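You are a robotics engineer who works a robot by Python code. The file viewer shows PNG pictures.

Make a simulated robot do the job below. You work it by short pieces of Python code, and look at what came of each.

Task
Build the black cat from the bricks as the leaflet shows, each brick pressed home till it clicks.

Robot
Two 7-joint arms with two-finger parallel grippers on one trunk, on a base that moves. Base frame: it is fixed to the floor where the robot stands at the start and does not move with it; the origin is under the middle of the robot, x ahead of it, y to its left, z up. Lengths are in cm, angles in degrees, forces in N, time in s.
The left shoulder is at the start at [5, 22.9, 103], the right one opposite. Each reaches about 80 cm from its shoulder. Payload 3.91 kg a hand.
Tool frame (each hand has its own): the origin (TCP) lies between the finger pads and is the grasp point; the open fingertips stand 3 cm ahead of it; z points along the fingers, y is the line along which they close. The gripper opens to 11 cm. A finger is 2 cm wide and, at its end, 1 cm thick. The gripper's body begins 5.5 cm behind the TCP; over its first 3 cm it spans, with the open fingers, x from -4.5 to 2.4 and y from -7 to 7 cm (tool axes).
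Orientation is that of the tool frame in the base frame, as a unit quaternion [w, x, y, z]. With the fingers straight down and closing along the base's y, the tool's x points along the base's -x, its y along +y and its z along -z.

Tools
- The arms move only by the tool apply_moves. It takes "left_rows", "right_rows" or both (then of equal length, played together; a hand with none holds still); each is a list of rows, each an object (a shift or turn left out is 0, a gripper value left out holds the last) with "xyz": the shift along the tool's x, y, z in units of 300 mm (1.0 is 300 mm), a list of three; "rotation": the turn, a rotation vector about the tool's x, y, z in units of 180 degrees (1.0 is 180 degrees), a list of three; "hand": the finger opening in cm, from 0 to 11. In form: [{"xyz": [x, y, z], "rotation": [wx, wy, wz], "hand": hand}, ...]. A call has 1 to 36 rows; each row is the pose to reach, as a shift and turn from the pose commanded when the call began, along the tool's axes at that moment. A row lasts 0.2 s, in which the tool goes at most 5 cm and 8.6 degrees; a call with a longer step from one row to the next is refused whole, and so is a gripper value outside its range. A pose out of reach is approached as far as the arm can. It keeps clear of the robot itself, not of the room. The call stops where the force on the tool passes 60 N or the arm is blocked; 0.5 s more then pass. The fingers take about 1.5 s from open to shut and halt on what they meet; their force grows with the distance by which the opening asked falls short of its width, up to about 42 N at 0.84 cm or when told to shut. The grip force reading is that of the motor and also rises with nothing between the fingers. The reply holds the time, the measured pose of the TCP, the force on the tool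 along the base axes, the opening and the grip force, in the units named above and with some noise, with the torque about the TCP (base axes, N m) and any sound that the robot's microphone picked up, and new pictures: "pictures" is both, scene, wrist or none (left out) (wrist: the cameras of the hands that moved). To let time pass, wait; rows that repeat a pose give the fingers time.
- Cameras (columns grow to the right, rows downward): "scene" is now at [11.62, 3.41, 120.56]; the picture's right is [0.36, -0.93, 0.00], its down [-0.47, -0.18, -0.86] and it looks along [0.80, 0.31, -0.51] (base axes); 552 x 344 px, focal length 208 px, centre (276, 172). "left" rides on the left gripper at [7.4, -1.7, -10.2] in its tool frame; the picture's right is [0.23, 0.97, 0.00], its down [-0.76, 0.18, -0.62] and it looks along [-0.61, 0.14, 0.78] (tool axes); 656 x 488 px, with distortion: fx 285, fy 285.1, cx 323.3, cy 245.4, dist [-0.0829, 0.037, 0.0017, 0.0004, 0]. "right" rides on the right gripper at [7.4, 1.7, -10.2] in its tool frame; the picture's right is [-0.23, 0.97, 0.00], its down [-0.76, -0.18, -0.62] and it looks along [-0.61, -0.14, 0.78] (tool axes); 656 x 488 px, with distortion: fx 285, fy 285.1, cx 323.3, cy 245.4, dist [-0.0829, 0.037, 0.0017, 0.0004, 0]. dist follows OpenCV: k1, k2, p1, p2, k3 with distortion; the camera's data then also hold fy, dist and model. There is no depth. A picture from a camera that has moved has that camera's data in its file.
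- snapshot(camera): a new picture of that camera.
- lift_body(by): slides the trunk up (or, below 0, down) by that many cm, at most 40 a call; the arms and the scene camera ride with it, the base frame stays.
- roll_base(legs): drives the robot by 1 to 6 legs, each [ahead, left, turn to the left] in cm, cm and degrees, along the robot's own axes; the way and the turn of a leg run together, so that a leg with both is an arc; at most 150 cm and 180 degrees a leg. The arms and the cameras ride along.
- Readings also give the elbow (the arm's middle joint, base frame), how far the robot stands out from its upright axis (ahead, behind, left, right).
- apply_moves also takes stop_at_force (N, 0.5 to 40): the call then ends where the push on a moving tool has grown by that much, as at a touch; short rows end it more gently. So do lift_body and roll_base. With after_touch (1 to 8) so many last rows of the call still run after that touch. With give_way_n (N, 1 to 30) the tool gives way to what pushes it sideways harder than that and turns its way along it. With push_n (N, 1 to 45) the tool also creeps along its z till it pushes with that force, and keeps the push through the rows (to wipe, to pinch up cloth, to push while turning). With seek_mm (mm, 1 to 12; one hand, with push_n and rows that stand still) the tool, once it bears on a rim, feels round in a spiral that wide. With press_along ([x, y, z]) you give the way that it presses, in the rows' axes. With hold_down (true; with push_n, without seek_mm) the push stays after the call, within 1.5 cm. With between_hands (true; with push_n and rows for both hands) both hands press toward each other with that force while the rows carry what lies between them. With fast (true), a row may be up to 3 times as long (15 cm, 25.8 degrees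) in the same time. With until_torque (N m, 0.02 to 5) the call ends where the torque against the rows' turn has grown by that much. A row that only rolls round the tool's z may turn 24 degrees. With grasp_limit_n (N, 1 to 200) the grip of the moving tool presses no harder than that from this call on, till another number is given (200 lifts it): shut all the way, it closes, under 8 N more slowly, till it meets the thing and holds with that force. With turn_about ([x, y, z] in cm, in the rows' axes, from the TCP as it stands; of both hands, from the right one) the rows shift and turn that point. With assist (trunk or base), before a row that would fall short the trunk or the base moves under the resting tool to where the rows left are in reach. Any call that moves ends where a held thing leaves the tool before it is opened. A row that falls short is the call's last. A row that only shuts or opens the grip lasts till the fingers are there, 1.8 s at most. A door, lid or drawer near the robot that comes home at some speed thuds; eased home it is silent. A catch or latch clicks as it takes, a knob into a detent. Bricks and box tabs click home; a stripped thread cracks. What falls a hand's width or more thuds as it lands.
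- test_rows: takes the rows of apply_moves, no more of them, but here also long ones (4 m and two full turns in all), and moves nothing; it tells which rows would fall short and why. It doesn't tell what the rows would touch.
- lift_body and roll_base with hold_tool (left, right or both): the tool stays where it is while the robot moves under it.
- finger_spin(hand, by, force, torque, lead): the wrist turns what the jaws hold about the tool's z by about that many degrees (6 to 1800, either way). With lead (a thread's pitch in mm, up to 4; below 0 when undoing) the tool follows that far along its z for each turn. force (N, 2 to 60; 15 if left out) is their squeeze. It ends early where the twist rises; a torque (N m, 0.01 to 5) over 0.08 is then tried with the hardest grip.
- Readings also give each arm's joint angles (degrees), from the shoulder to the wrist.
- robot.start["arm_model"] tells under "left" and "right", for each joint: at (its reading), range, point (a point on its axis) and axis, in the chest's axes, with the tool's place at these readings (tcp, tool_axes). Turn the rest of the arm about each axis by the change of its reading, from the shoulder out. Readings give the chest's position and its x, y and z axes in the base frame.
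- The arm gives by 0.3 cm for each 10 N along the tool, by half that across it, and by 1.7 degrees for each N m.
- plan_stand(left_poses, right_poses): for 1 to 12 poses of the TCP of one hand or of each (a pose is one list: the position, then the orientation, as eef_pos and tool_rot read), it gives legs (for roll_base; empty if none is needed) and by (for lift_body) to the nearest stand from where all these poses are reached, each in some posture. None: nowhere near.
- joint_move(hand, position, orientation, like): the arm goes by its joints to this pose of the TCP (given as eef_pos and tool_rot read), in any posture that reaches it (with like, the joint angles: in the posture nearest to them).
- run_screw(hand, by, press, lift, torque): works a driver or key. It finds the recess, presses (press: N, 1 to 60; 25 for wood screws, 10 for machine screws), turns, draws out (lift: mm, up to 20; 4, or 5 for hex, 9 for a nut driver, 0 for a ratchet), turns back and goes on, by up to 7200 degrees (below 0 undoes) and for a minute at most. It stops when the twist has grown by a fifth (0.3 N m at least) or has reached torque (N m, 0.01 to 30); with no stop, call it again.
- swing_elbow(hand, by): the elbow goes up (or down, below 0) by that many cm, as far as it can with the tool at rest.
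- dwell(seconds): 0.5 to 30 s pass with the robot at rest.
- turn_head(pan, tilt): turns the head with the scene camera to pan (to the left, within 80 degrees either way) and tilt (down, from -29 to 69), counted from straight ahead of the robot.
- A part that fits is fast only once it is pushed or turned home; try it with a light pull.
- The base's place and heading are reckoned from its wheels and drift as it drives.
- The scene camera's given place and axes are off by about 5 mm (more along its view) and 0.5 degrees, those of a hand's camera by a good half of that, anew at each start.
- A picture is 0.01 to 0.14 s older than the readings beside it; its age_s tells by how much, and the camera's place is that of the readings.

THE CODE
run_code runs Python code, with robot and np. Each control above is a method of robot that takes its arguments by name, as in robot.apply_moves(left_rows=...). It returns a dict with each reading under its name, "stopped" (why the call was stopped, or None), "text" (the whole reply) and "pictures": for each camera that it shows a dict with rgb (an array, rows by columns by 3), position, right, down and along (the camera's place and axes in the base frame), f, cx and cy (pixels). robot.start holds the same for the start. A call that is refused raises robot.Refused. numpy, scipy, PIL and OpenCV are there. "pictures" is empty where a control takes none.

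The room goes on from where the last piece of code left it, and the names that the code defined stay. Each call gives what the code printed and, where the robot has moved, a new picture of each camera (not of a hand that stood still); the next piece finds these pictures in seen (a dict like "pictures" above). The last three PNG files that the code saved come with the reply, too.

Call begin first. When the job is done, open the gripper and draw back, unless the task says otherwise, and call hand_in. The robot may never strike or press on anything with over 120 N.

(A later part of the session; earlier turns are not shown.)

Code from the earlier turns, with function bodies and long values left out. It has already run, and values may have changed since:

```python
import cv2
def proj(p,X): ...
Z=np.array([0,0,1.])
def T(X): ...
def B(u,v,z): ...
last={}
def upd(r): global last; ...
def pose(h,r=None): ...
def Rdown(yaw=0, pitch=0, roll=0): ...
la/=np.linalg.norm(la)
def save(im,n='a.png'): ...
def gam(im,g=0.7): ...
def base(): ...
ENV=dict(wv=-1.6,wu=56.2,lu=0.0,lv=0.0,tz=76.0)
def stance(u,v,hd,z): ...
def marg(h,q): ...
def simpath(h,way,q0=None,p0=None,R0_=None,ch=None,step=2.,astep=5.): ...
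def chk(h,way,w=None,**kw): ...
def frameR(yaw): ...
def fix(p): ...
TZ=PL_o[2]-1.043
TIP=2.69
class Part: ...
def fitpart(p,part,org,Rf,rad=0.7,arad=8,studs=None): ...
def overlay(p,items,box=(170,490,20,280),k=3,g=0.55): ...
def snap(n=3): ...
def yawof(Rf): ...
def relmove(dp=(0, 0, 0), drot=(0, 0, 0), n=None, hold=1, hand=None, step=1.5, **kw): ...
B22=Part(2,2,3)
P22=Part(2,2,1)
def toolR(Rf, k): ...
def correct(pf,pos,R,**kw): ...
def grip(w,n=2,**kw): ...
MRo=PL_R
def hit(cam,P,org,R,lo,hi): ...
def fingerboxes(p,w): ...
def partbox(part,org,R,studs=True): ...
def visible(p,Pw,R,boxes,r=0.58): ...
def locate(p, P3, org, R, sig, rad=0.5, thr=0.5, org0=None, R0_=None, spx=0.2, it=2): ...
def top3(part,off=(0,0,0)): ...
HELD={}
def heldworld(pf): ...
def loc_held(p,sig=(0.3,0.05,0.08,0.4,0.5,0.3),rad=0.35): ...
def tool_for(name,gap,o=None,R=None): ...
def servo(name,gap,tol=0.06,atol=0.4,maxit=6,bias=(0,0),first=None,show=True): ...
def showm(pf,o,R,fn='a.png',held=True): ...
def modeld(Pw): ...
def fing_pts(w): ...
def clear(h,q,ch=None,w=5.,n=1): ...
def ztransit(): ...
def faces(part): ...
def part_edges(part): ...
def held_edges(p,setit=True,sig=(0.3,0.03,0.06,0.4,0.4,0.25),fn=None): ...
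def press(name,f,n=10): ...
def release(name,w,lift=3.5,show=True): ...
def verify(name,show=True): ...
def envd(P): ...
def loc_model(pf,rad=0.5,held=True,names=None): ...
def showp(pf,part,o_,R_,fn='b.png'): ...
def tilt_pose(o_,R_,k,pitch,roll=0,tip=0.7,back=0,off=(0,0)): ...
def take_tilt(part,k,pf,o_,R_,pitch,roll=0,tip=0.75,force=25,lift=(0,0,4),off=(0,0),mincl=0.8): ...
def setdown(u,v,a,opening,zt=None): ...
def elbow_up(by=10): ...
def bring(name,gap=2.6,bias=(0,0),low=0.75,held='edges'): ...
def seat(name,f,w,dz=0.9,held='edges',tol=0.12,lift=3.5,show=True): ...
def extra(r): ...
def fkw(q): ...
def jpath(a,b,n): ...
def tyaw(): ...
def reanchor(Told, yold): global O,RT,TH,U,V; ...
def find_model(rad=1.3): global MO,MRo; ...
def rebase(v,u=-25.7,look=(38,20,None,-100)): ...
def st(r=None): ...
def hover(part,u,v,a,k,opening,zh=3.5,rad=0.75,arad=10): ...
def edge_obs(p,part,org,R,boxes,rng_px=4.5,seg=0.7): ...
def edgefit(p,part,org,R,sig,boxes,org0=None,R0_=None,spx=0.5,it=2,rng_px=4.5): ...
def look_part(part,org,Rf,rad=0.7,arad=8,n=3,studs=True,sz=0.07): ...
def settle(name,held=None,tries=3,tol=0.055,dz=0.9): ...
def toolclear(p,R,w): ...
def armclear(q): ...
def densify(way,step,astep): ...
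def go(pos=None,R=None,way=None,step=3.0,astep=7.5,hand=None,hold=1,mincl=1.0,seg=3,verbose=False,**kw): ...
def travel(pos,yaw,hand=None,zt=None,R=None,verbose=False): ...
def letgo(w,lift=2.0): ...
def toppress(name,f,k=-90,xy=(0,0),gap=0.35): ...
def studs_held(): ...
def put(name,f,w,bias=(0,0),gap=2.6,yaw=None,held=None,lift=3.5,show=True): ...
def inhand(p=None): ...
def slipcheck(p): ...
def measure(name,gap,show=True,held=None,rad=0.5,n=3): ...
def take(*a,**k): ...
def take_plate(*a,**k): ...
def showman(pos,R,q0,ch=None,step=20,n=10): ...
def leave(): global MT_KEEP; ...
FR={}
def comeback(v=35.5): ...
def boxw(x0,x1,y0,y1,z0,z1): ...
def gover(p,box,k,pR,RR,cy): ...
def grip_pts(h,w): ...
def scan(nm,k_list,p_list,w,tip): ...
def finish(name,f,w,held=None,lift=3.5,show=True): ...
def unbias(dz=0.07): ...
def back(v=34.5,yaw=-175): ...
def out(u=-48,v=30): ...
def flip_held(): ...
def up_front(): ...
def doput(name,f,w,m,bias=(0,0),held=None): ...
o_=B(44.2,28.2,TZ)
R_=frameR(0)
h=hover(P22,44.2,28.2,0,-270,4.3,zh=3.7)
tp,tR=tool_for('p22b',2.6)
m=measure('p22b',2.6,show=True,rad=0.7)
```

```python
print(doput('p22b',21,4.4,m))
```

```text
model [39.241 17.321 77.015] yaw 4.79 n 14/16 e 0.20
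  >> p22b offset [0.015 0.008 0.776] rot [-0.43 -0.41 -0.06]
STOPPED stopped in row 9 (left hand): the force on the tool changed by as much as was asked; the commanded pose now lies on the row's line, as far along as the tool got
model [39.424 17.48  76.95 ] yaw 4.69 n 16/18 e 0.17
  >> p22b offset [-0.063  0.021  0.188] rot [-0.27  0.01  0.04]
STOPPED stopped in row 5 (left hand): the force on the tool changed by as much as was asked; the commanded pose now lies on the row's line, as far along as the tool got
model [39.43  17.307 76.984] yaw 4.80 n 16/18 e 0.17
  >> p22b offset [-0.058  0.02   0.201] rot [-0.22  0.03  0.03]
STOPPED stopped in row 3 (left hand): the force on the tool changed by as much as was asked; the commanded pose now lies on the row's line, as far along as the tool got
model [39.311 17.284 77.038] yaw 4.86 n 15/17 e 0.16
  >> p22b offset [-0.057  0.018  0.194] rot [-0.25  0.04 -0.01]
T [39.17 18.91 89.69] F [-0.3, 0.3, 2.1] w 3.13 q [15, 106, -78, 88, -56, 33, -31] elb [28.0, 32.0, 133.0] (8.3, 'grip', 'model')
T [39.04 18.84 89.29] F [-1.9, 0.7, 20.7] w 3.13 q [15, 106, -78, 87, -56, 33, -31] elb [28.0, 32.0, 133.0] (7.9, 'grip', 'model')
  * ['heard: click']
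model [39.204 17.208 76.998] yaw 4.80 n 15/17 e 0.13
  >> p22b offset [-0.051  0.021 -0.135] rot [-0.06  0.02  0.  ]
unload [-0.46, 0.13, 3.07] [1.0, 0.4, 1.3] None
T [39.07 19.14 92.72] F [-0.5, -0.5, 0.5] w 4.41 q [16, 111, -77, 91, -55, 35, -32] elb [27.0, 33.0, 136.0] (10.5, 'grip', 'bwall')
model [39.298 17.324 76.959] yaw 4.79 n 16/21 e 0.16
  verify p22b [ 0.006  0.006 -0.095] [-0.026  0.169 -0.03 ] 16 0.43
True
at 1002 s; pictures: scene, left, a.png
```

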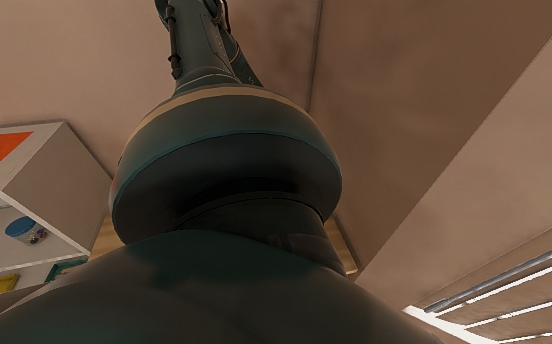

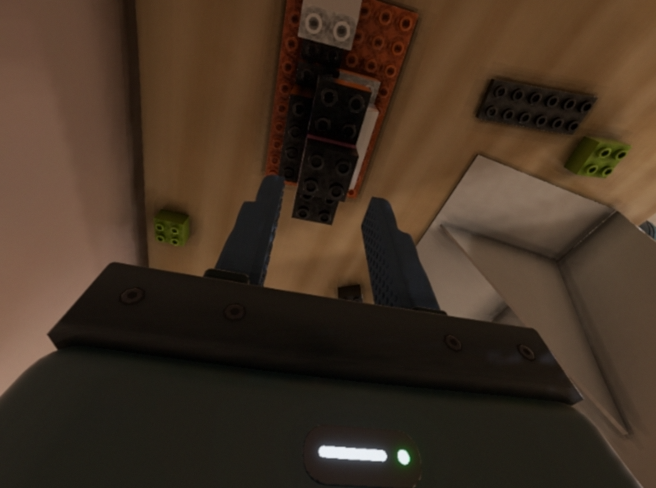

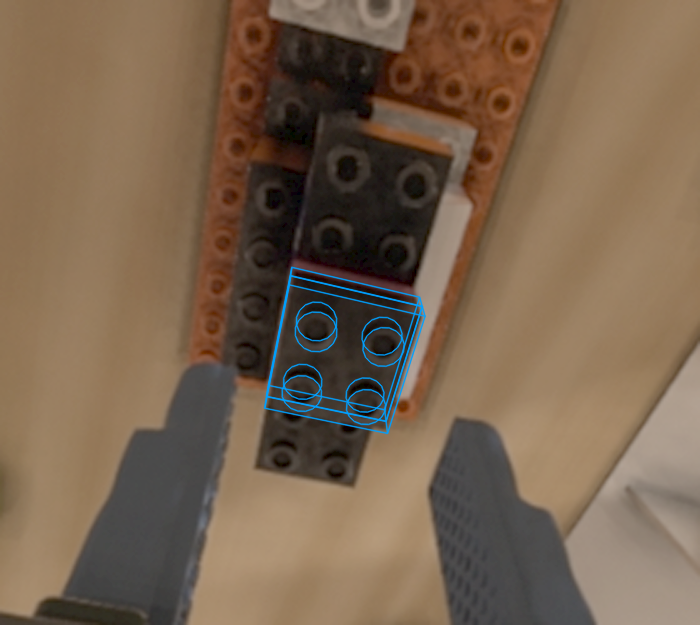

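```python
travel(B(42,30,93),-360,hand=4.6); st()
pf,o_,R_=look_part(B22,B(52.3,34.3,TZ),frameR(0),rad=0.9,arad=14); showp(pf,B22,o_,R_)
bu,bv=base()[0]; p0,R0_=pose('left')
for dz in (0,-5,-9):
  ch=stance(bu,bv,base()[1],last['chest position'][2]+dz)
  for pitch in (12,16,20,25):
    tp,tR=tilt_pose(o_,R_,-360,pitch,0,0.7); tb,_=tilt_pose(o_,R_,-360,pitch,0,0.7,5)
    print(dz,pitch,chk('left',[(p0,R0_),(tb,tR),(tp,tR)],ch=ch,w=4.6))
```

```text
T [41.96 30.12 92.9 ] F [0.7, -0.1, 0.8] w 4.58 q [47, 118, -109, 88, -54, 37, -143] elb [25.0, 40.0, 135.0] (9.1, 'wrist', 'bwall')
part [52.17 34.35 76.3 ] 1.8 ncc 0.83 | edges [51.93 34.31 76.29] 2.0 21 0.52
0 12 ((2.1, 'grip', 'bwall'), np.float64(3.57), 1, array([  54.,   90., -146.,   59.,   -8.,   18., -171.]))
0 16 ((2.9, 'grip', 'bwall'), np.float64(3.04), 1, array([  53.,   90., -145.,   61.,   -7.,   12., -171.]))
0 20 ((2.2, 'grip', 'bwall'), np.float64(1.6), 1, array([ -58.,   82.,  -26.,   55.,  -18.,   11., -171.]))
0 25 ((2.5, 'fing', 'bwall'), np.float64(0.02), 27, array([  17.,   86., -116.,   60.,  -97.,   -7.,  -77.]))
-5 12 ((1.4, 'grip', 'bwall'), np.float64(0.76), 1, array([  61.,   99., -143.,   59.,  -18.,   24., -171.]))
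-5 16 ((1.6, 'grip', 'bwall'), np.float64(0.02), 1, array([  63.,   99., -146.,   61.,  -18.,   18., -171.]))
-5 20 ((2.2, 'grip', 'bwall'), np.float64(0.01), 1, array([  68.,  102., -146.,   66.,  -42.,   12., -152.]))
-5 25 ((2.5, 'fing', 'bwall'), np.float64(0.03), 22, array([  18.,   96., -112.,   70., -103.,   -4.,  -77.]))
-9 12 ((1.0, 'grip', 'bwall'), np.float64(0.0), 14, array([  67.,  108., -133.,   63.,  -46.,   30., -156.]))
-9 16 ((1.6, 'grip', 'bwall'), np.float64(0.0), 16, array([  62.,  109., -131.,   68.,  -51.,   24., -150.]))
-9 20 ((2.2, 'grip', 'bwall'), np.float64(0.01), 17, array([  56.,  109., -128.,   72.,  -57.,   16., -141.]))
-9 25 ((2.5, 'fing', 'bwall'), np.float64(0.02), 17, array([  39.,  106., -121.,   76.,  -72.,    5., -118.]))
at 1007 s; pictures: scene, left, b.png
```

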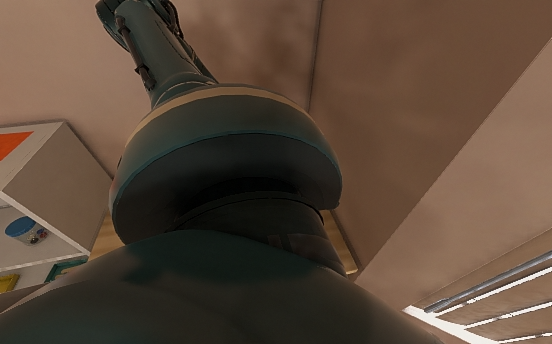

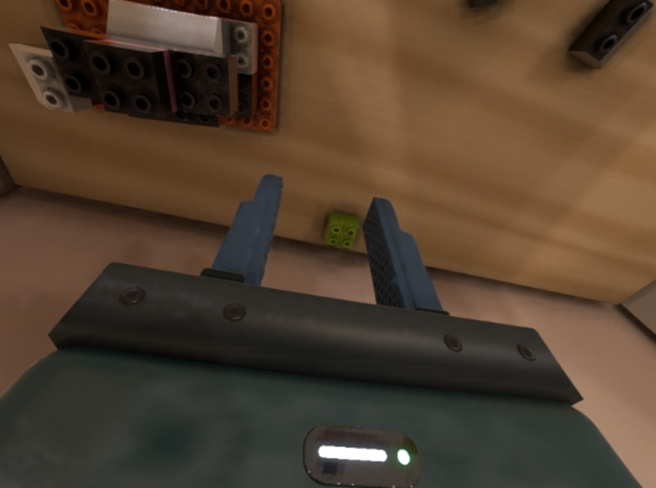

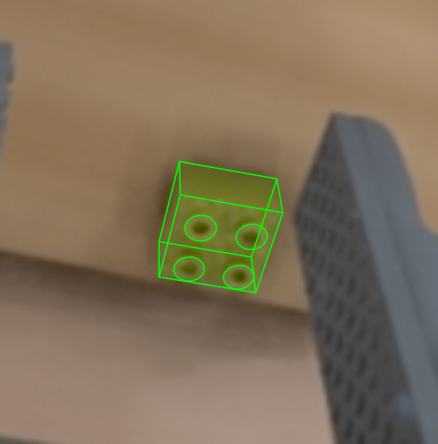

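```python
go(B(43,32,89),Rdown(-359,5)); st()
r=upd(robot.lift_body(by=-4.5,hold_tool='left')); extra(r); st(); print(armclear(last['left_joint angles']))
r=upd(robot.lift_body(by=-4.5,hold_tool='left')); extra(r); st(); print(armclear(last['left_joint angles']))
tb,tR=tilt_pose(o_,R_,-360,16,0,0.7,4)
go(tb,tR,step=2); st(); print(armclear(last['left_joint angles']))
pf,o_,R_=look_part(B22,o_,R_,studs=True); showp(pf,B22,o_,R_)
```

```text
T [43.07 31.95 89.11] F [-0.6, 0.5, 0.4] w 4.58 q [49, 114, -118, 85, -54, 26, -143] elb [26.0, 39.0, 133.0] (8.8, 'grip', 'model')
T [43.1  31.95 89.08] F [0.1, 0.4, -1.1] w 4.58 q [46, 121, -111, 90, -57, 32, -141] elb [25.0, 41.0, 132.0] (8.8, 'grip', 'bwall')
(10.7, 'fore', 'bwall')
T [43.1  31.94 89.12] F [-1.1, -0.7, -0.1] w 4.58 q [44, 127, -104, 93, -58, 38, -141] elb [23.0, 42.0, 130.0] (8.8, 'grip', 'model')
(10.7, 'fore', 'bwall')
T [50.53 34.25 83.55] F [-0.2, -0.1, 0.4] w 4.58 q [52, 115, -118, 76, -56, 25, -145] elb [26.0, 40.0, 124.0] (2.5, 'grip', 'bwall')
(6.7, 'fore', 'bwall')
part [52.27 34.47 76.3 ] 0.9 ncc 0.86 | edges [52.32 34.44 76.3 ] 0.6 14 0.12
at 1013 s; pictures: scene, right, left, b.png
```

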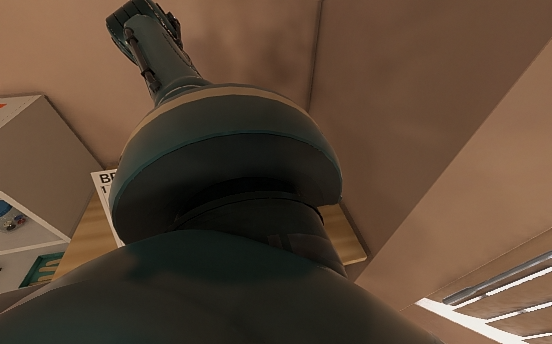

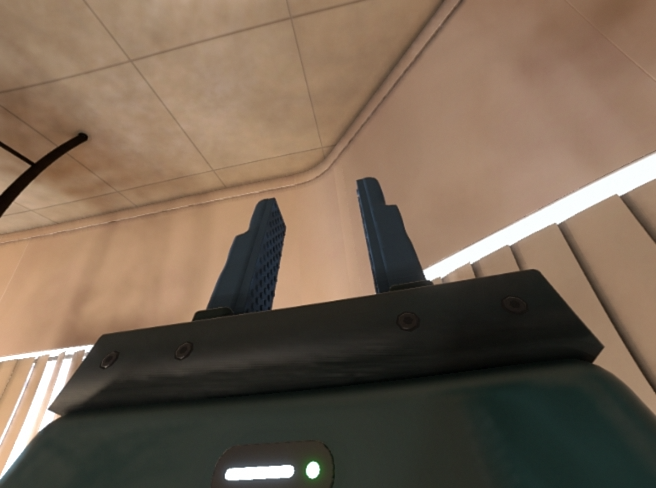

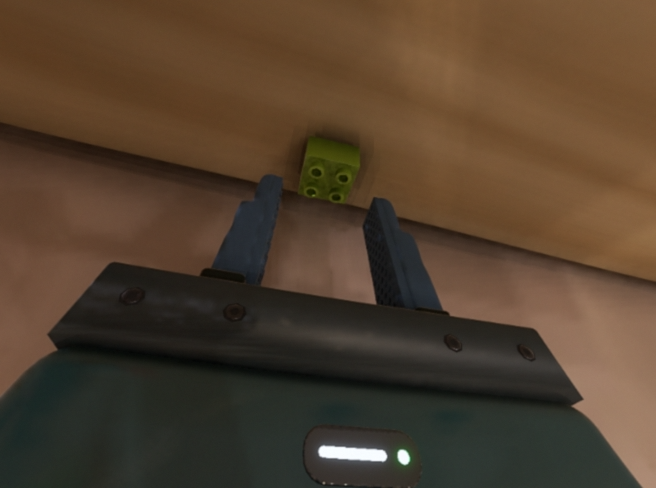

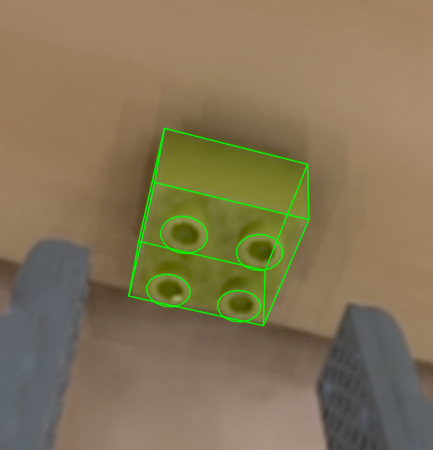

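```python
take_tilt(B22,-360,pf,o_,R_,16,tip=0.7,force=20,lift=(-2,0,2.5))
setdown(43,36,0,4.6,zt=83)
```

```text
((1.5, 'grip', 'bwall'), np.float64(0.0), 15, array([  63.,  109., -132.,   68.,  -50.,   23., -152.]))
corr [ 0.87   0.17  -3.217] [ 0.223 -0.143 -0.875]
part [52.32 34.44 76.3 ] 0.6 ncc 0.00 | edges [52.31 34.47 76.3 ] 1.0 14 0.13
corr [ 0.304 -0.08  -0.8  ] [-0.095  0.276 -0.048]
T [51.77 34.33 79.61] F [-0.6, 0.2, 0.0] w 4.58 q [63, 109, -132, 67, -50, 24, -152] elb [27.0, 39.0, 120.0] (1.4, 'grip', 'bwall')
part [52.31 34.47 76.3 ] 1.0 ncc 0.00 | edges [52.4  34.28 76.3 ] 0.8 14 0.12
T [51.77 34.34 79.61] F [0.0, -0.3, 0.3] w 3.1 q [63, 109, -132, 67, -50, 24, -152] elb [27.0, 39.0, 120.0] (1.4, 'grip', 'bwall')
in tool [0.425 0.048 3.272]
T [49.89 34.14 82.96] F [-0.3, 0.4, -0.6] w 3.09 q [50, 115, -118, 78, -57, 23, -144] elb [26.0, 40.0, 124.0] (3.3, 'grip', 'bwall')
held(edges) [0.452 0.01  3.282] [ 0.039  0.114 -0.   ] n 10 e 0.03
T [42.68 36.03 80.92] F [0.1, 0.0, 0.0] w 3.09 q [28, 114, -114, 95, -66, 3, -127] elb [26.0, 36.0, 127.0] (6.3, 'grip', 'model')
STOPPED stopped in row 9 (left hand): the force on the tool changed by as much as was asked; the commanded pose now lies on the row's line, as far along as the tool got
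T [42.57 36.27 79.6 ] F [-0.3, 0.1, 0.1] w 3.09 q [28, 112, -116, 93, -65, 1, -126] elb [27.0, 36.0, 126.0] (6.5, 'grip', 'model')
at 1026 s; pictures: scene, left, b.png
```

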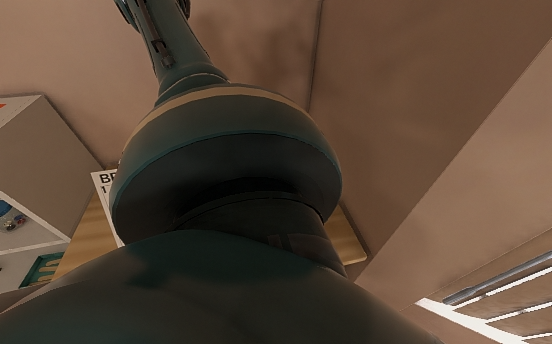

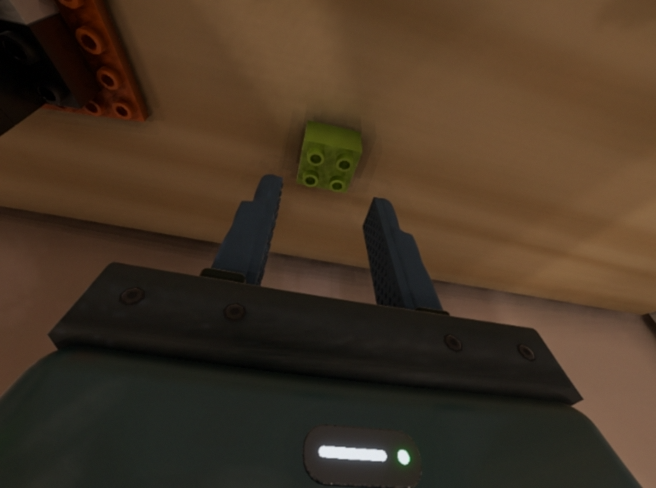

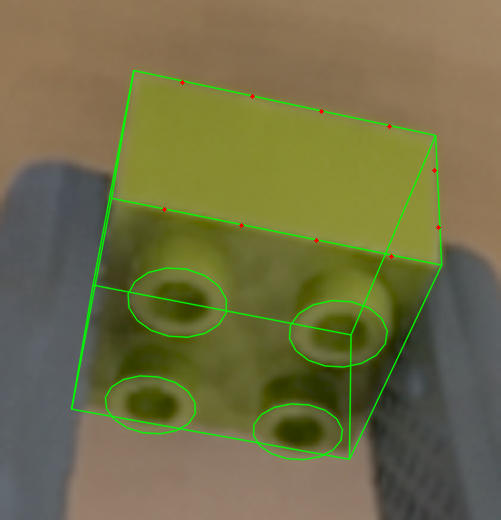

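```python
go(B(43,35,87),Rdown(-360,0)); st()
r=upd(robot.lift_body(by=min(9,126.3-last['chest position'][2]),hold_tool='left')); extra(r); st()
go(B(43,36,86),Rdown(-270,0)); st()
go(B(43,36,83.3),Rdown(-270,0),step=1.5); st()
h=look_part(B22,B(43,36.1,TZ),frameR(0)); showp(h[0],B22,h[1],h[2])
```

```text
T [42.9  35.17 86.85] F [0.6, -0.5, -0.5] w 4.58 q [53, 126, -112, 86, -53, 43, -152] elb [23.0, 44.0, 127.0] (8.1, 'wrist', 'bwall')
T [42.89 35.16 86.82] F [-0.6, 0.6, -0.4] w 4.58 q [64, 114, -131, 78, -48, 34, -156] elb [26.0, 41.0, 130.0] (8.1, 'wrist', 'bwall')
T [42.97 36.14 86.11] F [-0.9, -0.8, -0.9] w 4.58 q [46, 108, -128, 76, -20, 28, -84] elb [27.0, 37.0, 131.0] (7.0, 'grip', 'bwall')
T [43.01 35.83 83.08] F [-0.8, -0.9, 0.4] w 4.58 q [54, 103, -139, 71, -12, 27, -90] elb [28.0, 36.0, 128.0] (7.0, 'grip', 'bwall')
part [43.09 36.49 76.3 ] -0.0 ncc 0.80 | edges [43.17 36.18 76.29] -0.9 17 0.33
at 1034 s; pictures: scene, right, left, b.png
```

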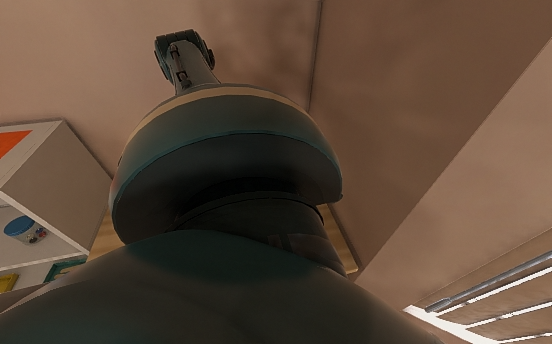

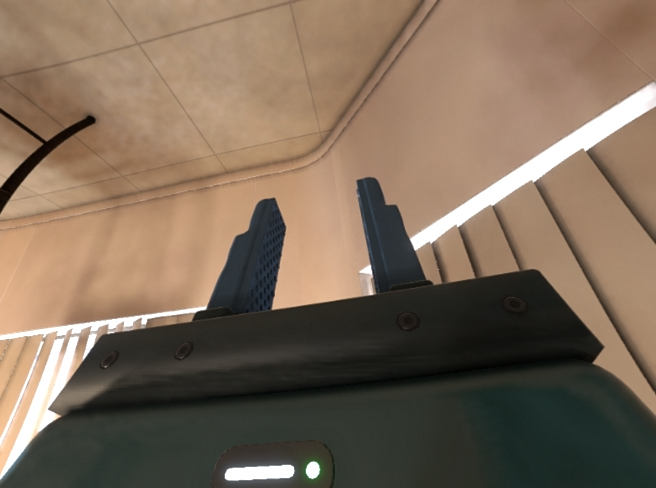

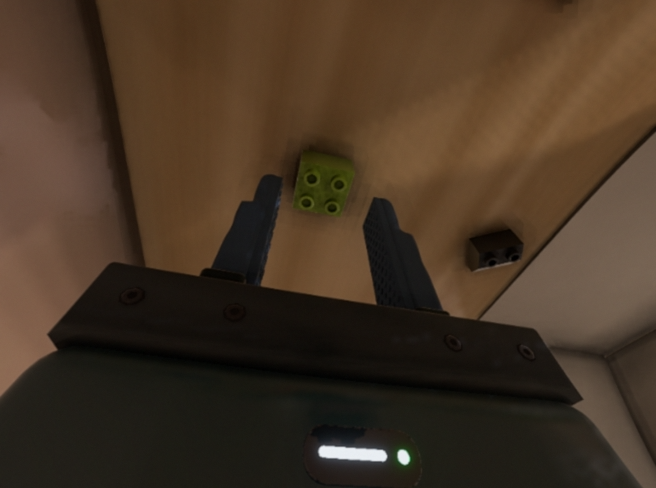

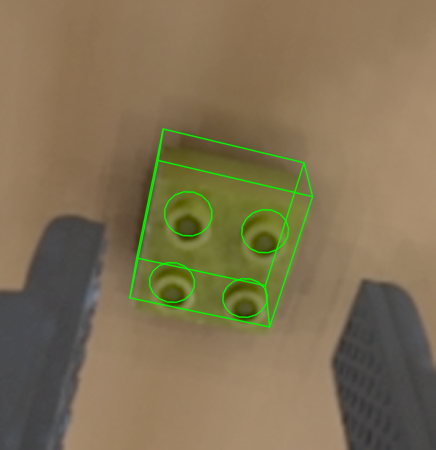

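```python
def look_part(part,org,Rf,rad=0.7,arad=8,n=3,studs=True,sz=0.07):
    pf=fix(snap(n)); sc=np.zeros(1); o_,R_=np.array([org[0],org[1],TZ]),Rf
    if studs: o_,R_,sc=fitpart(pf,part,o_,Rf,rad,arad)
    o2,R2,ne,e,ob=edgefit(pf,part,o_,R_,[0.3,0.3,sz,0.1,0.1,3],fingerboxes(pf,last['left_gripper_width']-0.2),it=3)
    print('part',T(o_).round(2),round(yawof(R_),1),'ncc %.2f'%sc.mean(),'| edges',T(o2).round(2),round(yawof(R2),1),ne,round(e,2))
    if ne>=6 and e<0.4 and not(sc.mean()>0.7 and np.linalg.norm((o2-o_)[:2])>0.12): o_,R_=o2,frameR(yawof(R2))
    return pf,o_,R_
h=look_part(B22,B(43.1,36.5,TZ),frameR(0))
take(B22,-270,*h,tip=0.3,studs=True); print(HELD['o'],HELD.get('ref'),last['left_gripper_width'])
```

```text
part [43.09 36.49 76.3 ] 0.0 ncc 0.80 | edges [43.17 36.18 76.3 ] -0.7 18 0.38
((6.0, 'grip', 'model'), np.float64(0.01), 8, array([  37.,   90., -139.,   65.,   27.,   28., -115.]))
corr [-0.03   0.552 -3.383] [ 0.357 -0.249  0.254]
part [43.13 36.43 76.3 ] -0.9 ncc 0.79 | edges [43.19 36.46 76.3 ] -1.4 14 0.22
corr [ 0.004 -0.022 -0.439] [-0.217  0.005 -1.575]
T [42.96 36.26 79.35] F [-0.2, -0.1, 0.4] w 4.58 q [45, 89, -148, 64, 28, 28, -116] elb [28.0, 31.0, 124.0] (5.8, 'grip', 'model')
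part [43.06 36.46 76.3 ] -0.5 ncc 0.80 | edges [43.13 36.47 76.3 ] -1.4 14 0.32
in tool [-0.109 -0.074  2.986] [0.012 0.101 0.18 ]
held(edges) [-0.146  0.02   2.986] [ 0.022 -0.01  -0.017] n 10 e 0.07
T [42.86 36.47 83.23] F [-0.2, -0.8, 0.6] w 3.1 q [35, 99, -128, 72, 7, 26, -104] elb [28.0, 34.0, 128.0] (7.2, 'grip', 'bwall')
held(edges) [-0.133  0.013  2.991] [ 0.049  0.037 -0.041] n 10 e 0.09
[-0.133  0.013  2.991] [0.007 0.02  0.   ] 3.1
at 1040 s; pictures: scene, left, b.png
```

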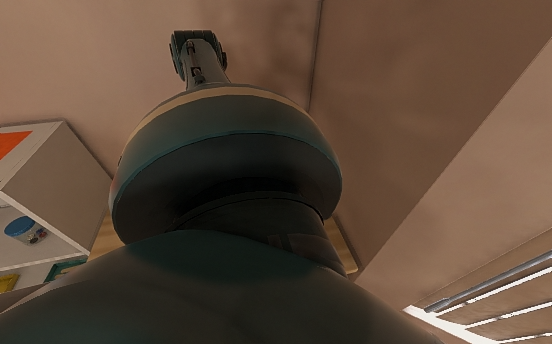

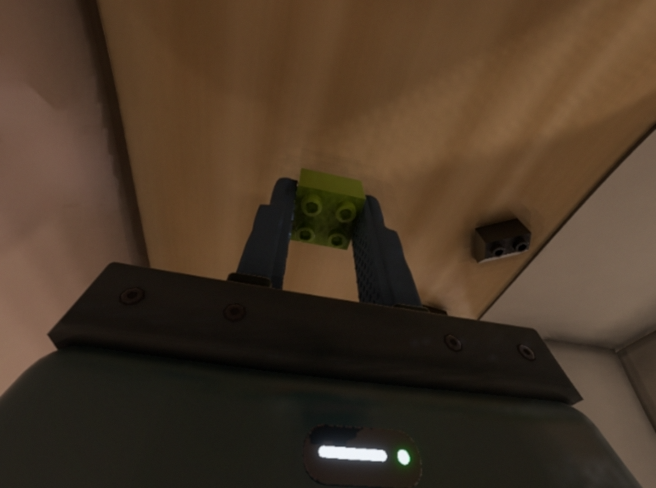

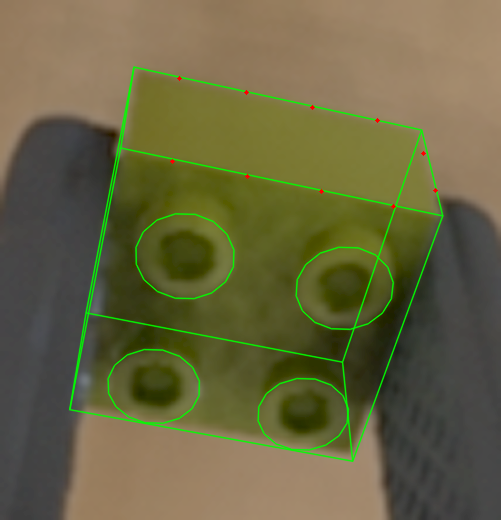

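```python
tp,tR=tool_for('g1',2.8); print(T(tp),yawof(MRo))
travel(tp+MRo.apply([-0.3,0,0]),yawof(MRo)-270,R=tR); st()
m=measure('g1',2.8,show=False,rad=0.7)
m=servo('g1',2.4,first=m,tol=0.1,maxit=2,bias=(-0.28,0))
```

```text
[38.925 21.97  91.05 ] 4.786870692509251
T [39.01 22.21 90.88] F [0.4, -1.1, -0.7] w 3.1 q [-14, 114, -68, 92, -18, 23, -60] elb [27.0, 27.0, 137.0] (8.8, 'grip', 'model')
model [39.186 17.191 76.936] yaw 4.89 n 13/16 e 0.30
  >> g1 offset [-0.295  0.238  2.56 ] rot [ 0.12 -0.02  0.01]
model [39.317 17.204 76.904] yaw 4.90 n 12/16 e 0.19
  >> g1 offset [-0.222  0.187  2.533] rot [ 0.14  0.   -0.06]
model [39.199 17.288 76.952] yaw 4.83 n 13/16 e 0.25
  >> g1 offset [-0.247  0.074  2.465] rot [ 0.12  0.03 -0.  ]
at 1046 s; pictures: scene, left, a.png
```

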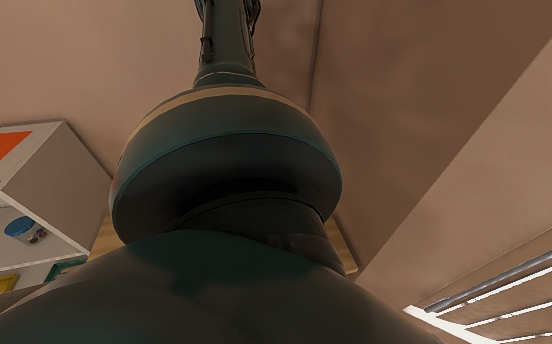

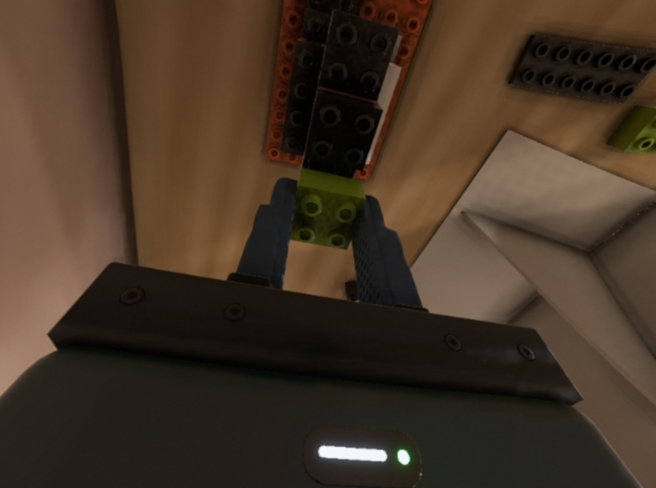

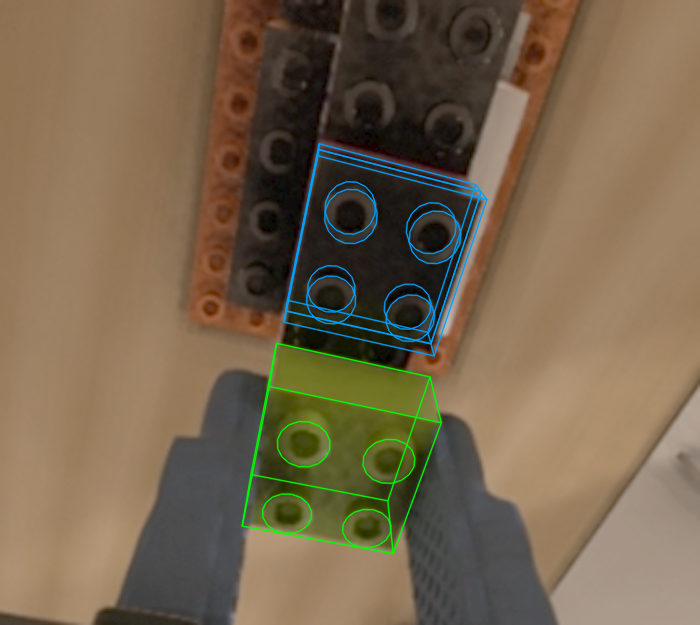

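```python
m=servo('g1',1.3,first=m,tol=0.12,maxit=1,bias=(-0.25,0),show=False)
print(doput('g1',21,4.4,m,bias=(-0.08,0)))
```

```text
model [39.334 17.237 77.031] yaw 4.99 n 13/16 e 0.19
  >> g1 offset [-0.418  0.078  1.273] rot [ 0.13 -0.08 -0.04]
model [39.185 17.194 76.981] yaw 5.00 n 11/15 e 0.45
  >> g1 offset [-0.044  0.063  0.927] rot [-0.34  0.11 -0.13]
STOPPED stopped in row 8 (left hand): the force on the tool changed by as much as was asked; the commanded pose now lies on the row's line, as far along as the tool got
model [39.227 17.116 76.951] yaw 5.01 n 11/15 e 0.21
  >> g1 offset [0.    0.192 0.373] rot [-0.28  0.11 -0.2 ]
STOPPED stopped in row 4 (left hand): the force on the tool changed by as much as was asked; the commanded pose now lies on the row's line, as far along as the tool got
model [39.249 17.112 77.036] yaw 5.14 n 11/15 e 0.21
  >> g1 offset [-0.027  0.014  0.283] rot [-0.3   0.15 -0.29]
T [38.79 21.65 88.6 ] F [-0.7, 0.1, 3.0] w 3.1 q [-18, 110, -64, 90, -21, 22, -58] elb [28.0, 27.0, 135.0] (6.5, 'grip', 'model')
T [38.78 21.64 88.2 ] F [-3.6, 2.3, 20.9] w 3.1 q [-18, 110, -63, 89, -21, 22, -57] elb [27.0, 27.0, 134.0] (6.2, 'grip', 'model')
  * ['heard: click']
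model [39.228 17.047 77.011] yaw 5.20 n 12/14 e 0.22
  >> g1 offset [-0.03   0.014 -0.069] rot [-0.11  0.16 -0.33]
unload [-0.87, -0.17, 3.19] [-0.4, -0.3, 1.4] None
T [38.68 21.78 91.6 ] F [0.0, 0.0, -0.4] w 4.4 q [-14, 116, -67, 93, -19, 23, -59] elb [26.0, 27.0, 138.0] (9.6, 'grip', 'model')
model [39.253 17.103 76.936] yaw 5.17 n 13/16 e 0.33
  verify g1 [-0.01   0.012 -0.108] [-0.413 -0.703  0.052] 12 0.07
True
at 1061 s; pictures: scene, left, a.png
```

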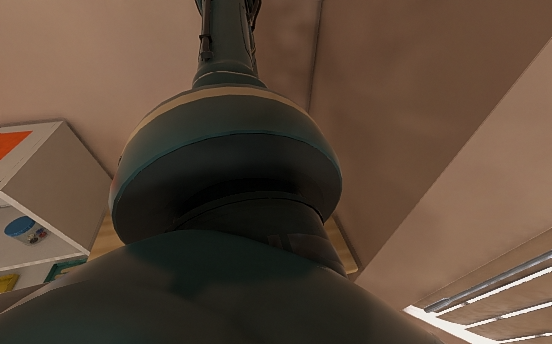

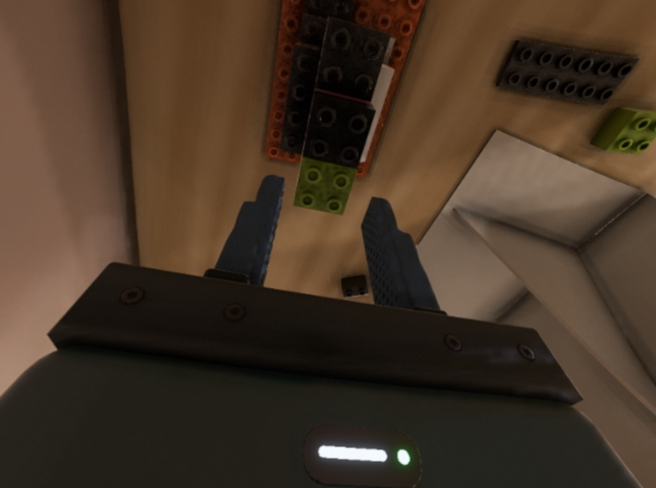

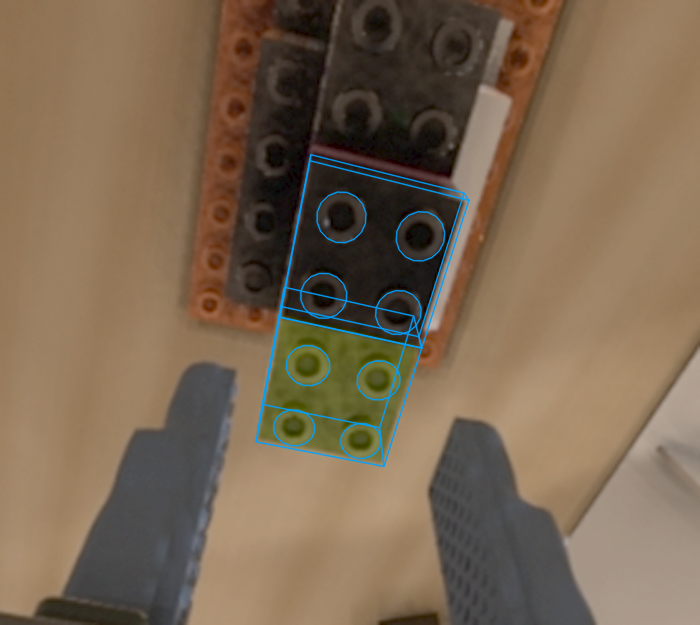

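```python
print(FR)
og=B(13.45,13.05,TZ); Rg=frameR(-79)
res=[]
for k in (-90,-180,-270):
  for pitch in range(-20,36,5):
    for roll in (-15,-10,-5,0,5,10,15):
        tp,tR=tilt_pose(og,Rg,k,pitch,roll,0.8)
        c=toolclear(tp,tR,4.4); res.append((c[0],k,pitch,roll,c[1:]))
res.sort(reverse=True)
for r_ in res[:10]: print(r_)
print('roll 0')
for r_ in [x for x in res if x[3]==0][:10]: print(r_)
print('plate')
op=B(21.8,11.3,TZ)
for y in (-170,-350,-80,-260): print(y,toolclear(op+Z*TIP,Rdown(y),4.4 if y in(-170,-350) else 10.6))
```

```text
{'k22': (array([ 8.246, 12.862, 76.299]), np.float64(-101.40547060064159)), 'g': (array([13.455, 13.037, 76.265]), np.float64(-79.11319193712058)), 'k24': (array([ 7.497,  7.562, 76.268]), np.float64(-80.15324576497264))}
(3.1, -90, 35, -15, ('grip', 'leaf'))
(2.9, -90, 35, -10, ('grip', 'leaf'))
(2.7, -90, 35, -5, ('grip', 'leaf'))
(2.5, -90, 30, -15, ('grip', 'leaf'))
(2.2, -90, 35, 0, ('grip', 'leaf'))
(2.2, -90, 30, -10, ('grip', 'leaf'))
(2.0, -90, 30, -5, ('grip', 'leaf'))
(2.0, -90, 25, -15, ('grip', 'leaf'))
(1.8, -90, 35, 5, ('grip', 'leaf'))
(1.7, -90, 35, 10, ('grip', 'leaf'))
roll 0
(2.2, -90, 35, 0, ('grip', 'leaf'))
(1.2, -90, 30, 0, ('wrist', 'leaf'))
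(1.2, -180, 15, 0, ('grip', 'leaf'))
(0.7, -180, 20, 0, ('grip', 'rwall'))
(0.5, -180, 10, 0, ('grip', 'leaf'))
(-0.1, -180, 25, 0, ('grip', 'rwall'))
(-0.2, -180, 5, 0, ('grip', 'leaf'))
(-0.3, -90, -5, 0, ('grip', 'leaf'))
(-0.3, -90, -20, 0, ('grip', 'leaf'))
(-0.3, -270, 35, 0, ('grip', 'leaf'))
plate
-170 (0.9, 'wrist', 'leaf')
-350 (0.9, 'wrist', 'leaf')
-80 (0.9, 'wrist', 'leaf')
-260 (0.9, 'wrist', 'leaf')
at 1061 s; pictures: none, as the robot has not moved
```

```python
p0,R0_=pose('left'); bu,bv=base()[0]; hd=base()[1]
for (k,pitch) in ((-270,-30),(-270,-38),(-270,-45),(-90,35),(-90,45)):
    tp,tR=tilt_pose(og,Rg,k,pitch,0,0.8); y=-79+k
    print('k',k,'pitch',pitch,toolclear(tp,tR,4.4),T(tp+tR.apply([0,0,-19])).round(1))
    for (su,sv,sz) in ((bu,bv,126.3),(bu,28,126.3),(-32,30,126.3),(-38,30,126.3),(-32,30,132)):
        ch=stance(su,sv,hd,sz)
        way=[(p0,R0_),(B(32,14,96),Rdown(-270)),(B(30,13,96),Rdown(y)),(B(24,12,90),Rdown(y,pitch*0.7)),(B(19,12.5,84),tR),(tp,tR)]
        o=simpath('left',way,ch=ch); q=o[-1][0]
        cl=min(clear('left',q_,ch,4.4) for q_,e in o[5:])
        print('   ',round(su),round(sv),sz,cl,clear('left',q,ch,4.4),round(max(e for q_,e in o[5:]),2),round(min(marg('left',q_) for q_,e in o[5:])),q.round())
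```

```text
k -270 pitch -30 (1.2, 'wrist', 'leaf') [23.9 15.1 95.9]
    -26 35 126.3 (0.3, 'fore', 'leaf') (0.3, 'fore', 'leaf') 0.01 18 [  -2.   85.  -59.   98.  -51.   28. -111.]
    -26 28 126.3 (0.3, 'fore', 'leaf') (0.3, 'fore', 'leaf') 0.01 19 [  18.   90.  -92.  103.  -28.   19. -137.]
    -32 30 126.3 (-1.2, 'fore', 'leaf') (-1.2, 'fore', 'leaf') 0.03 25 [  16.   90.  -86.   90.  -23.   32. -141.]
    -38 30 126.3 (-2.5, 'fore', 'leaf') (-2.5, 'fore', 'leaf') 0.01 24 [  16.   88.  -86.   76.  -18.   43. -148.]
    -32 30 132 (-1.4, 'fore', 'leaf') (-1.4, 'fore', 'leaf') 0.03 27 [   8.   79.  -79.   78.  -22.   33. -145.]
k -270 pitch -38 (2.6, 'grip', 'leaf') [26.3 15.5 94.2]
    -26 35 126.3 (2.2, 'fore', 'leaf') (2.2, 'fore', 'leaf') 0.01 18 [   4.   83.  -67.   91.  -31.   35. -131.]
    -26 28 126.3 (2.3, 'fore', 'leaf') (2.3, 'fore', 'leaf') 0.01 17 [  23.   88.  -99.   96.  -10.   30. -155.]
    -32 30 126.3 (0.3, 'fore', 'leaf') (0.3, 'fore', 'leaf') 0.01 20 [  17.   86.  -89.   82.  -12.   43. -152.]
    -38 30 126.3 (-1.7, 'fore', 'leaf') (-1.7, 'fore', 'leaf') 0.01 17 [  15.   83.  -87.   67.  -11.   55. -155.]
    -32 30 132 (-0.2, 'fore', 'leaf') (-0.2, 'fore', 'leaf') 0.03 18 [   9.   75.  -81.   69.  -13.   45. -154.]
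k -270 pitch -45 (2.7, 'grip', 'leaf') [28.2 15.9 92.4]
    -26 35 126.3 (2.7, 'grip', 'leaf') (2.7, 'grip', 'leaf') 0.03 18 [   6.   81.  -70.   84.  -20.   43. -142.]
    -26 28 126.3 (2.7, 'grip', 'leaf') (2.7, 'grip', 'leaf') 0.01 10 [  25.   85. -102.   89.   -1.   40. -162.]
    -32 30 126.3 (1.0, 'fore', 'leaf') (1.0, 'fore', 'leaf') 0.01 14 [  17.   83.  -91.   74.   -6.   53. -158.]
    -38 30 126.3 (-1.8, 'fore', 'leaf') (-1.8, 'fore', 'leaf') 0.03 14 [  14.   78.  -86.   56.   -6.   66. -158.]
    -32 30 132 (0.3, 'fore', 'leaf') (0.3, 'fore', 'leaf') 0.03 13 [   9.   71.  -82.   59.   -8.   57. -159.]
k -90 pitch 35 (2.2, 'grip', 'leaf') [25.4 15.4 94.9]
    -26 35 126.3 (1.4, 'fore', 'leaf') (1.4, 'fore', 'leaf') 0.88 1 [-34.  77. -21.  94. -54.  38.  66.]
    -26 28 126.3 (1.6, 'fore', 'leaf') (1.6, 'fore', 'leaf') 0.01 4 [-58.  85. -13.  99. -27.  27.  40.]
    -32 30 126.3 (-0.4, 'fore', 'leaf') (-0.4, 'fore', 'leaf') 0.02 5 [-51.  82. -12.  85. -33.  42.  42.]
    -38 30 126.3 (-2.3, 'fore', 'leaf') (-2.3, 'fore', 'leaf') 0.01 25 [-32.  81. -29.  70. -28.  53.  35.]
    -32 30 132 (-1.2, 'fore', 'leaf') (-1.2, 'fore', 'leaf') 0.03 4 [-31.  66. -19.  72. -53.  50.  49.]
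k -90 pitch 45 (3.5, 'grip', 'leaf') [28.2 15.9 92.4]
    -26 35 126.3 (2.8, 'fore', 'leaf') (2.8, 'fore', 'leaf') 0.34 2 [-29.  72. -22.  84. -43.  50.  52.]
    -26 28 126.3 (2.9, 'grip', 'model') (3.3, 'fore', 'leaf') 0.03 10 [-47.  78. -20.  89. -26.  43.  35.]
    -32 30 126.3 (0.3, 'fore', 'leaf') (0.3, 'fore', 'leaf') 0.01 15 [-37.  74. -20.  74. -32.  57.  37.]
    -38 30 126.3 (-2.9, 'fore', 'leaf') (-2.9, 'fore', 'leaf') 0.01 25 [-23.  72. -28.  56. -33.  70.  33.]
    -32 30 132 (-1.3, 'fore', 'leaf') (-1.3, 'fore', 'leaf') 0.01 13 [-23.  60. -22.  59. -47.  65.  39.]
at 1061 s; pictures: none, as the robot has not moved
```

```python
y=-349
go(way=[(B(38.5,21.5,94),Rdown(-268)),(B(32,14,96),Rdown(-275)),(B(30,13,96),Rdown(y))],hand=4.6); st()
go(way=[(B(27,12.5,93),Rdown(y,-16)),(B(24,12,90),Rdown(y,-31))],step=2,astep=5); st()
def drawleaf(pf,im):
    c0=np.array([5.3+ENV['lu'],ENV['lv'],76.4])
    for vv in (17.0,):
        P=np.array([c0+la*s+[0,vv,0] for s in np.linspace(0,30.6,30)]); 
        Pw=np.array([B(*p_) for p_ in P]); ok=((Pw-pf['position'])@np.array(pf['along']))>2
        uv=proj(pf,Pw[ok])
        for a in uv:
            if np.abs(a).max()<2000: cv2.circle(im,(int(a[0]),int(a[1])),2,(255,0,0),-1)
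    return im
pf=fix(snap()); print(ENV)
save(drawleaf(pf,gam(pf['rgb'],0.7).copy()),'a.png')
pf,og2,Rg2=look_part(B22,og,Rg,rad=0.9,arad=10); showp(pf,B22,og2,Rg2)
```

```text
T [29.98 13.08 96.08] F [0.2, 0.3, 0.2] w 4.61 q [-14, 124, -50, 110, -52, 24, -98] elb [24.0, 25.0, 142.0] (5.7, 'grip', 'leaf')
T [24.08 11.76 89.97] F [1.0, -1.0, 0.5] w 4.61 q [7, 102, -64, 94, -29, 44, -128] elb [28.0, 30.0, 131.0] (5.0, 'grip', 'leaf')
{'wv': -2.2, 'wu': 56.2, 'lu': -0.1, 'lv': -0.8, 'tz': 76.0}
part [13.77 12.92 76.3 ] -79.0 ncc 0.86 | edges [13.77 12.9  76.29] -78.5 17 0.31
at 1069 s; pictures: scene, left, a.png, b.png
```

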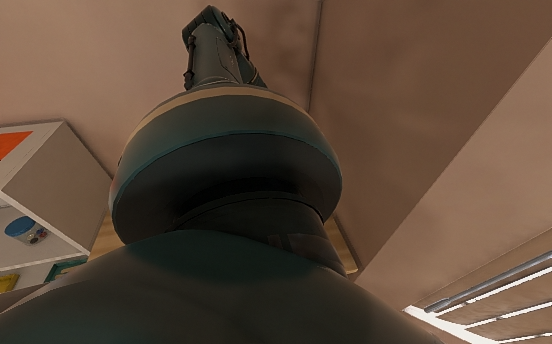

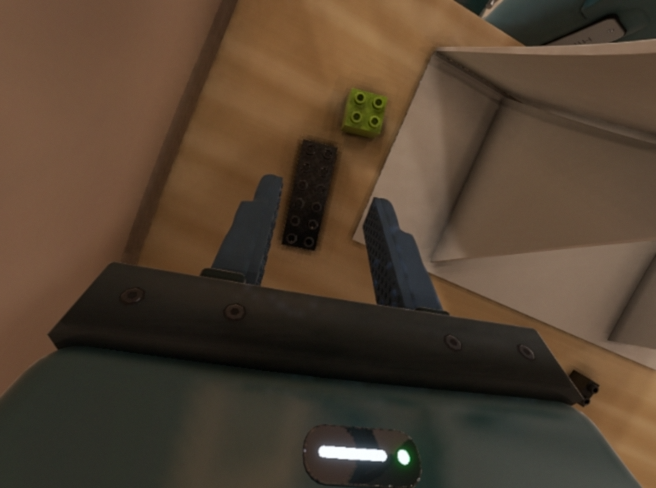

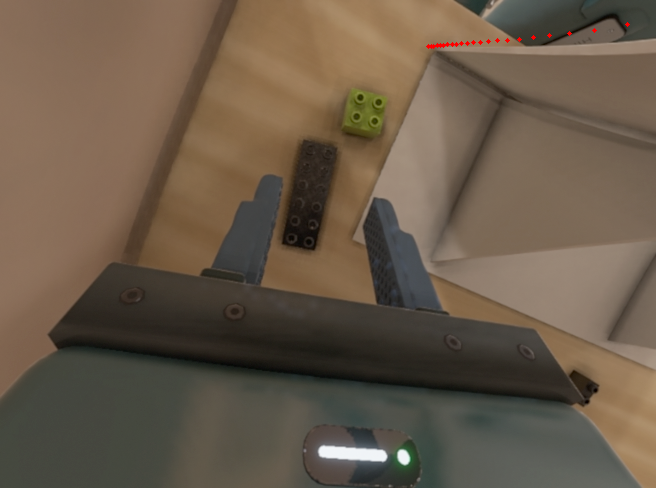

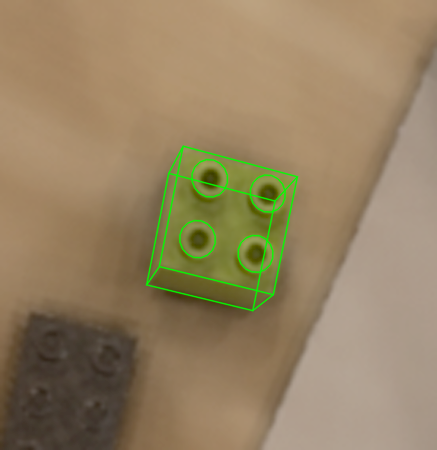

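```python
ENV['lu']=0.3
og,Rg=og2,Rg2
tb,tR=tilt_pose(og,Rg,-270,-45,0,1.0,5.0); tp,_=tilt_pose(og,Rg,-270,-45,0,1.0,0)
print(T(tb),chk('left',[(tb,tR),(tp,tR)],w=4.6))
go(tb,tR,step=1.5,astep=4); st(); print(armclear(last['left_joint angles']))
pf,og,Rg=look_part(B22,og,Rg,rad=0.6,arad=6); showp(pf,B22,og,Rg)
save(drawleaf(pf,gam(pf['rgb'],0.7).copy()),'a.png')
```

```text
[18.749 13.907 82.725] ((2.4, 'grip', 'leaf'), np.float64(0.0), 27, array([   7.,   81.,  -71.,   84.,  -19.,   43., -142.]))
T [18.63 13.93 82.82] F [0.3, 0.3, 0.1] w 4.61 q [5, 87, -70, 86, -15, 48, -145] elb [28.0, 29.0, 123.0] (2.4, 'grip', 'leaf')
(5.7, 'fore', 'leaf')
part [13.79 12.82 76.3 ] -78.5 ncc 0.78 | edges [13.8  12.79 76.27] -78.1 17 0.22
at 1072 s; pictures: scene, left, b.png, a.png
```

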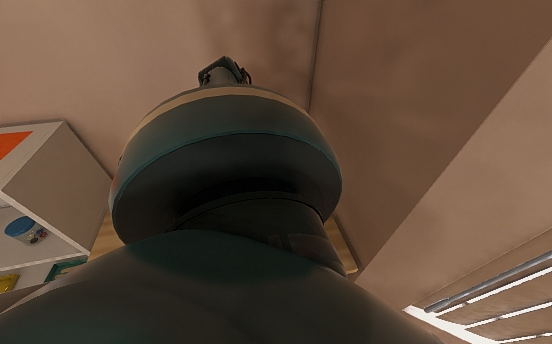

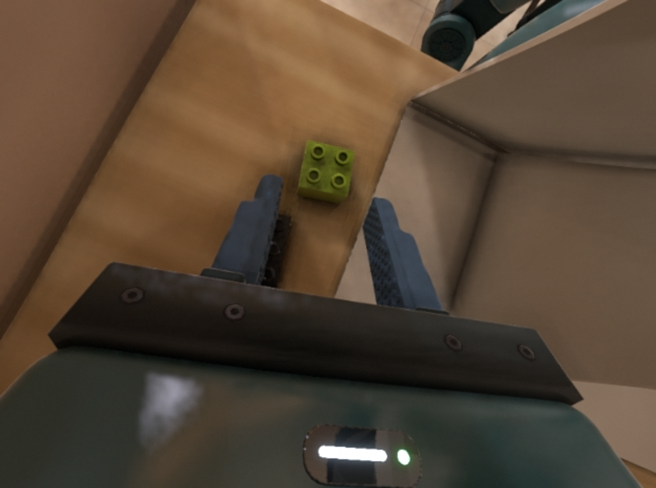

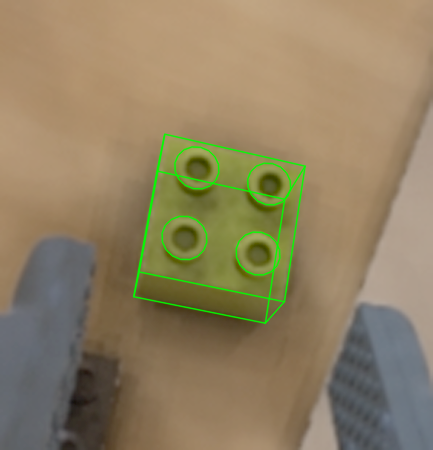

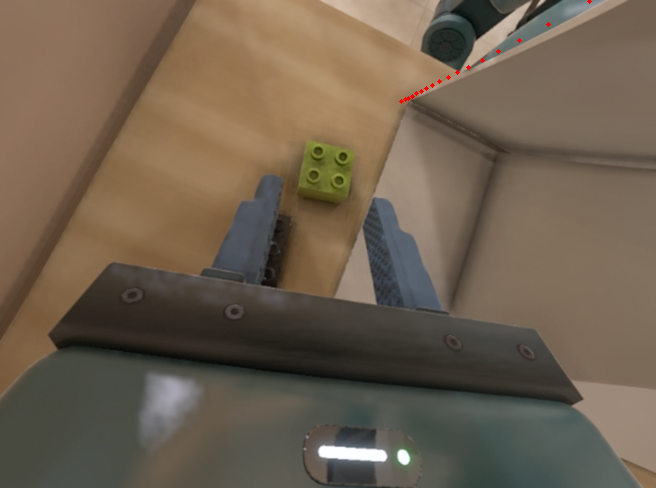

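```python
take_tilt(B22,-270,pf,og,Rg,-45,tip=1.0,force=20,lift=(3.2,0.6,3.2))
print(last['left_gripper_width'],HELD['o'])
```

```text
((2.4, 'grip', 'leaf'), np.float64(0.03), 28, array([   6.,   81.,  -70.,   84.,  -19.,   43., -142.]))
corr [-2.77  -0.489 -3.044] [0.23  0.279 0.149]
part [13.8  12.79 76.3 ] -78.1 ncc 0.00 | edges [13.83 12.95 76.26] -78.4 18 0.16
corr [-0.519 -0.02  -0.59 ] [ 0.213 -0.134 -0.109]
T [15.32 13.2  78.99] F [0.3, 0.4, -0.2] w 4.61 q [6, 80, -70, 84, -20, 44, -142] elb [28.0, 29.0, 120.0] (2.9, 'grip', 'leaf')
part [13.83 12.95 76.3 ] -78.4 ncc 0.00 | edges [13.76 13.03 76.25] -78.3 17 0.21
T [15.32 13.2  78.98] F [-0.1, -0.4, 0.1] w 3.08 q [6, 80, -70, 84, -20, 44, -142] elb [28.0, 29.0, 120.0] (2.9, 'grip', 'leaf')
in tool [-0.879 -0.022  3.156]
T [18.55 14.02 82.95] F [-0.2, -0.8, -0.5] w 3.08 q [4, 88, -69, 86, -15, 48, -144] elb [28.0, 29.0, 124.0] (2.3, 'grip', 'leaf')
held(edges) [-0.972  0.019  3.264] [-0.014 -0.045  0.054] n 8 e 0.07
3.08 [-0.972  0.019  3.264]
at 1079 s; pictures: scene, left, b.png
```

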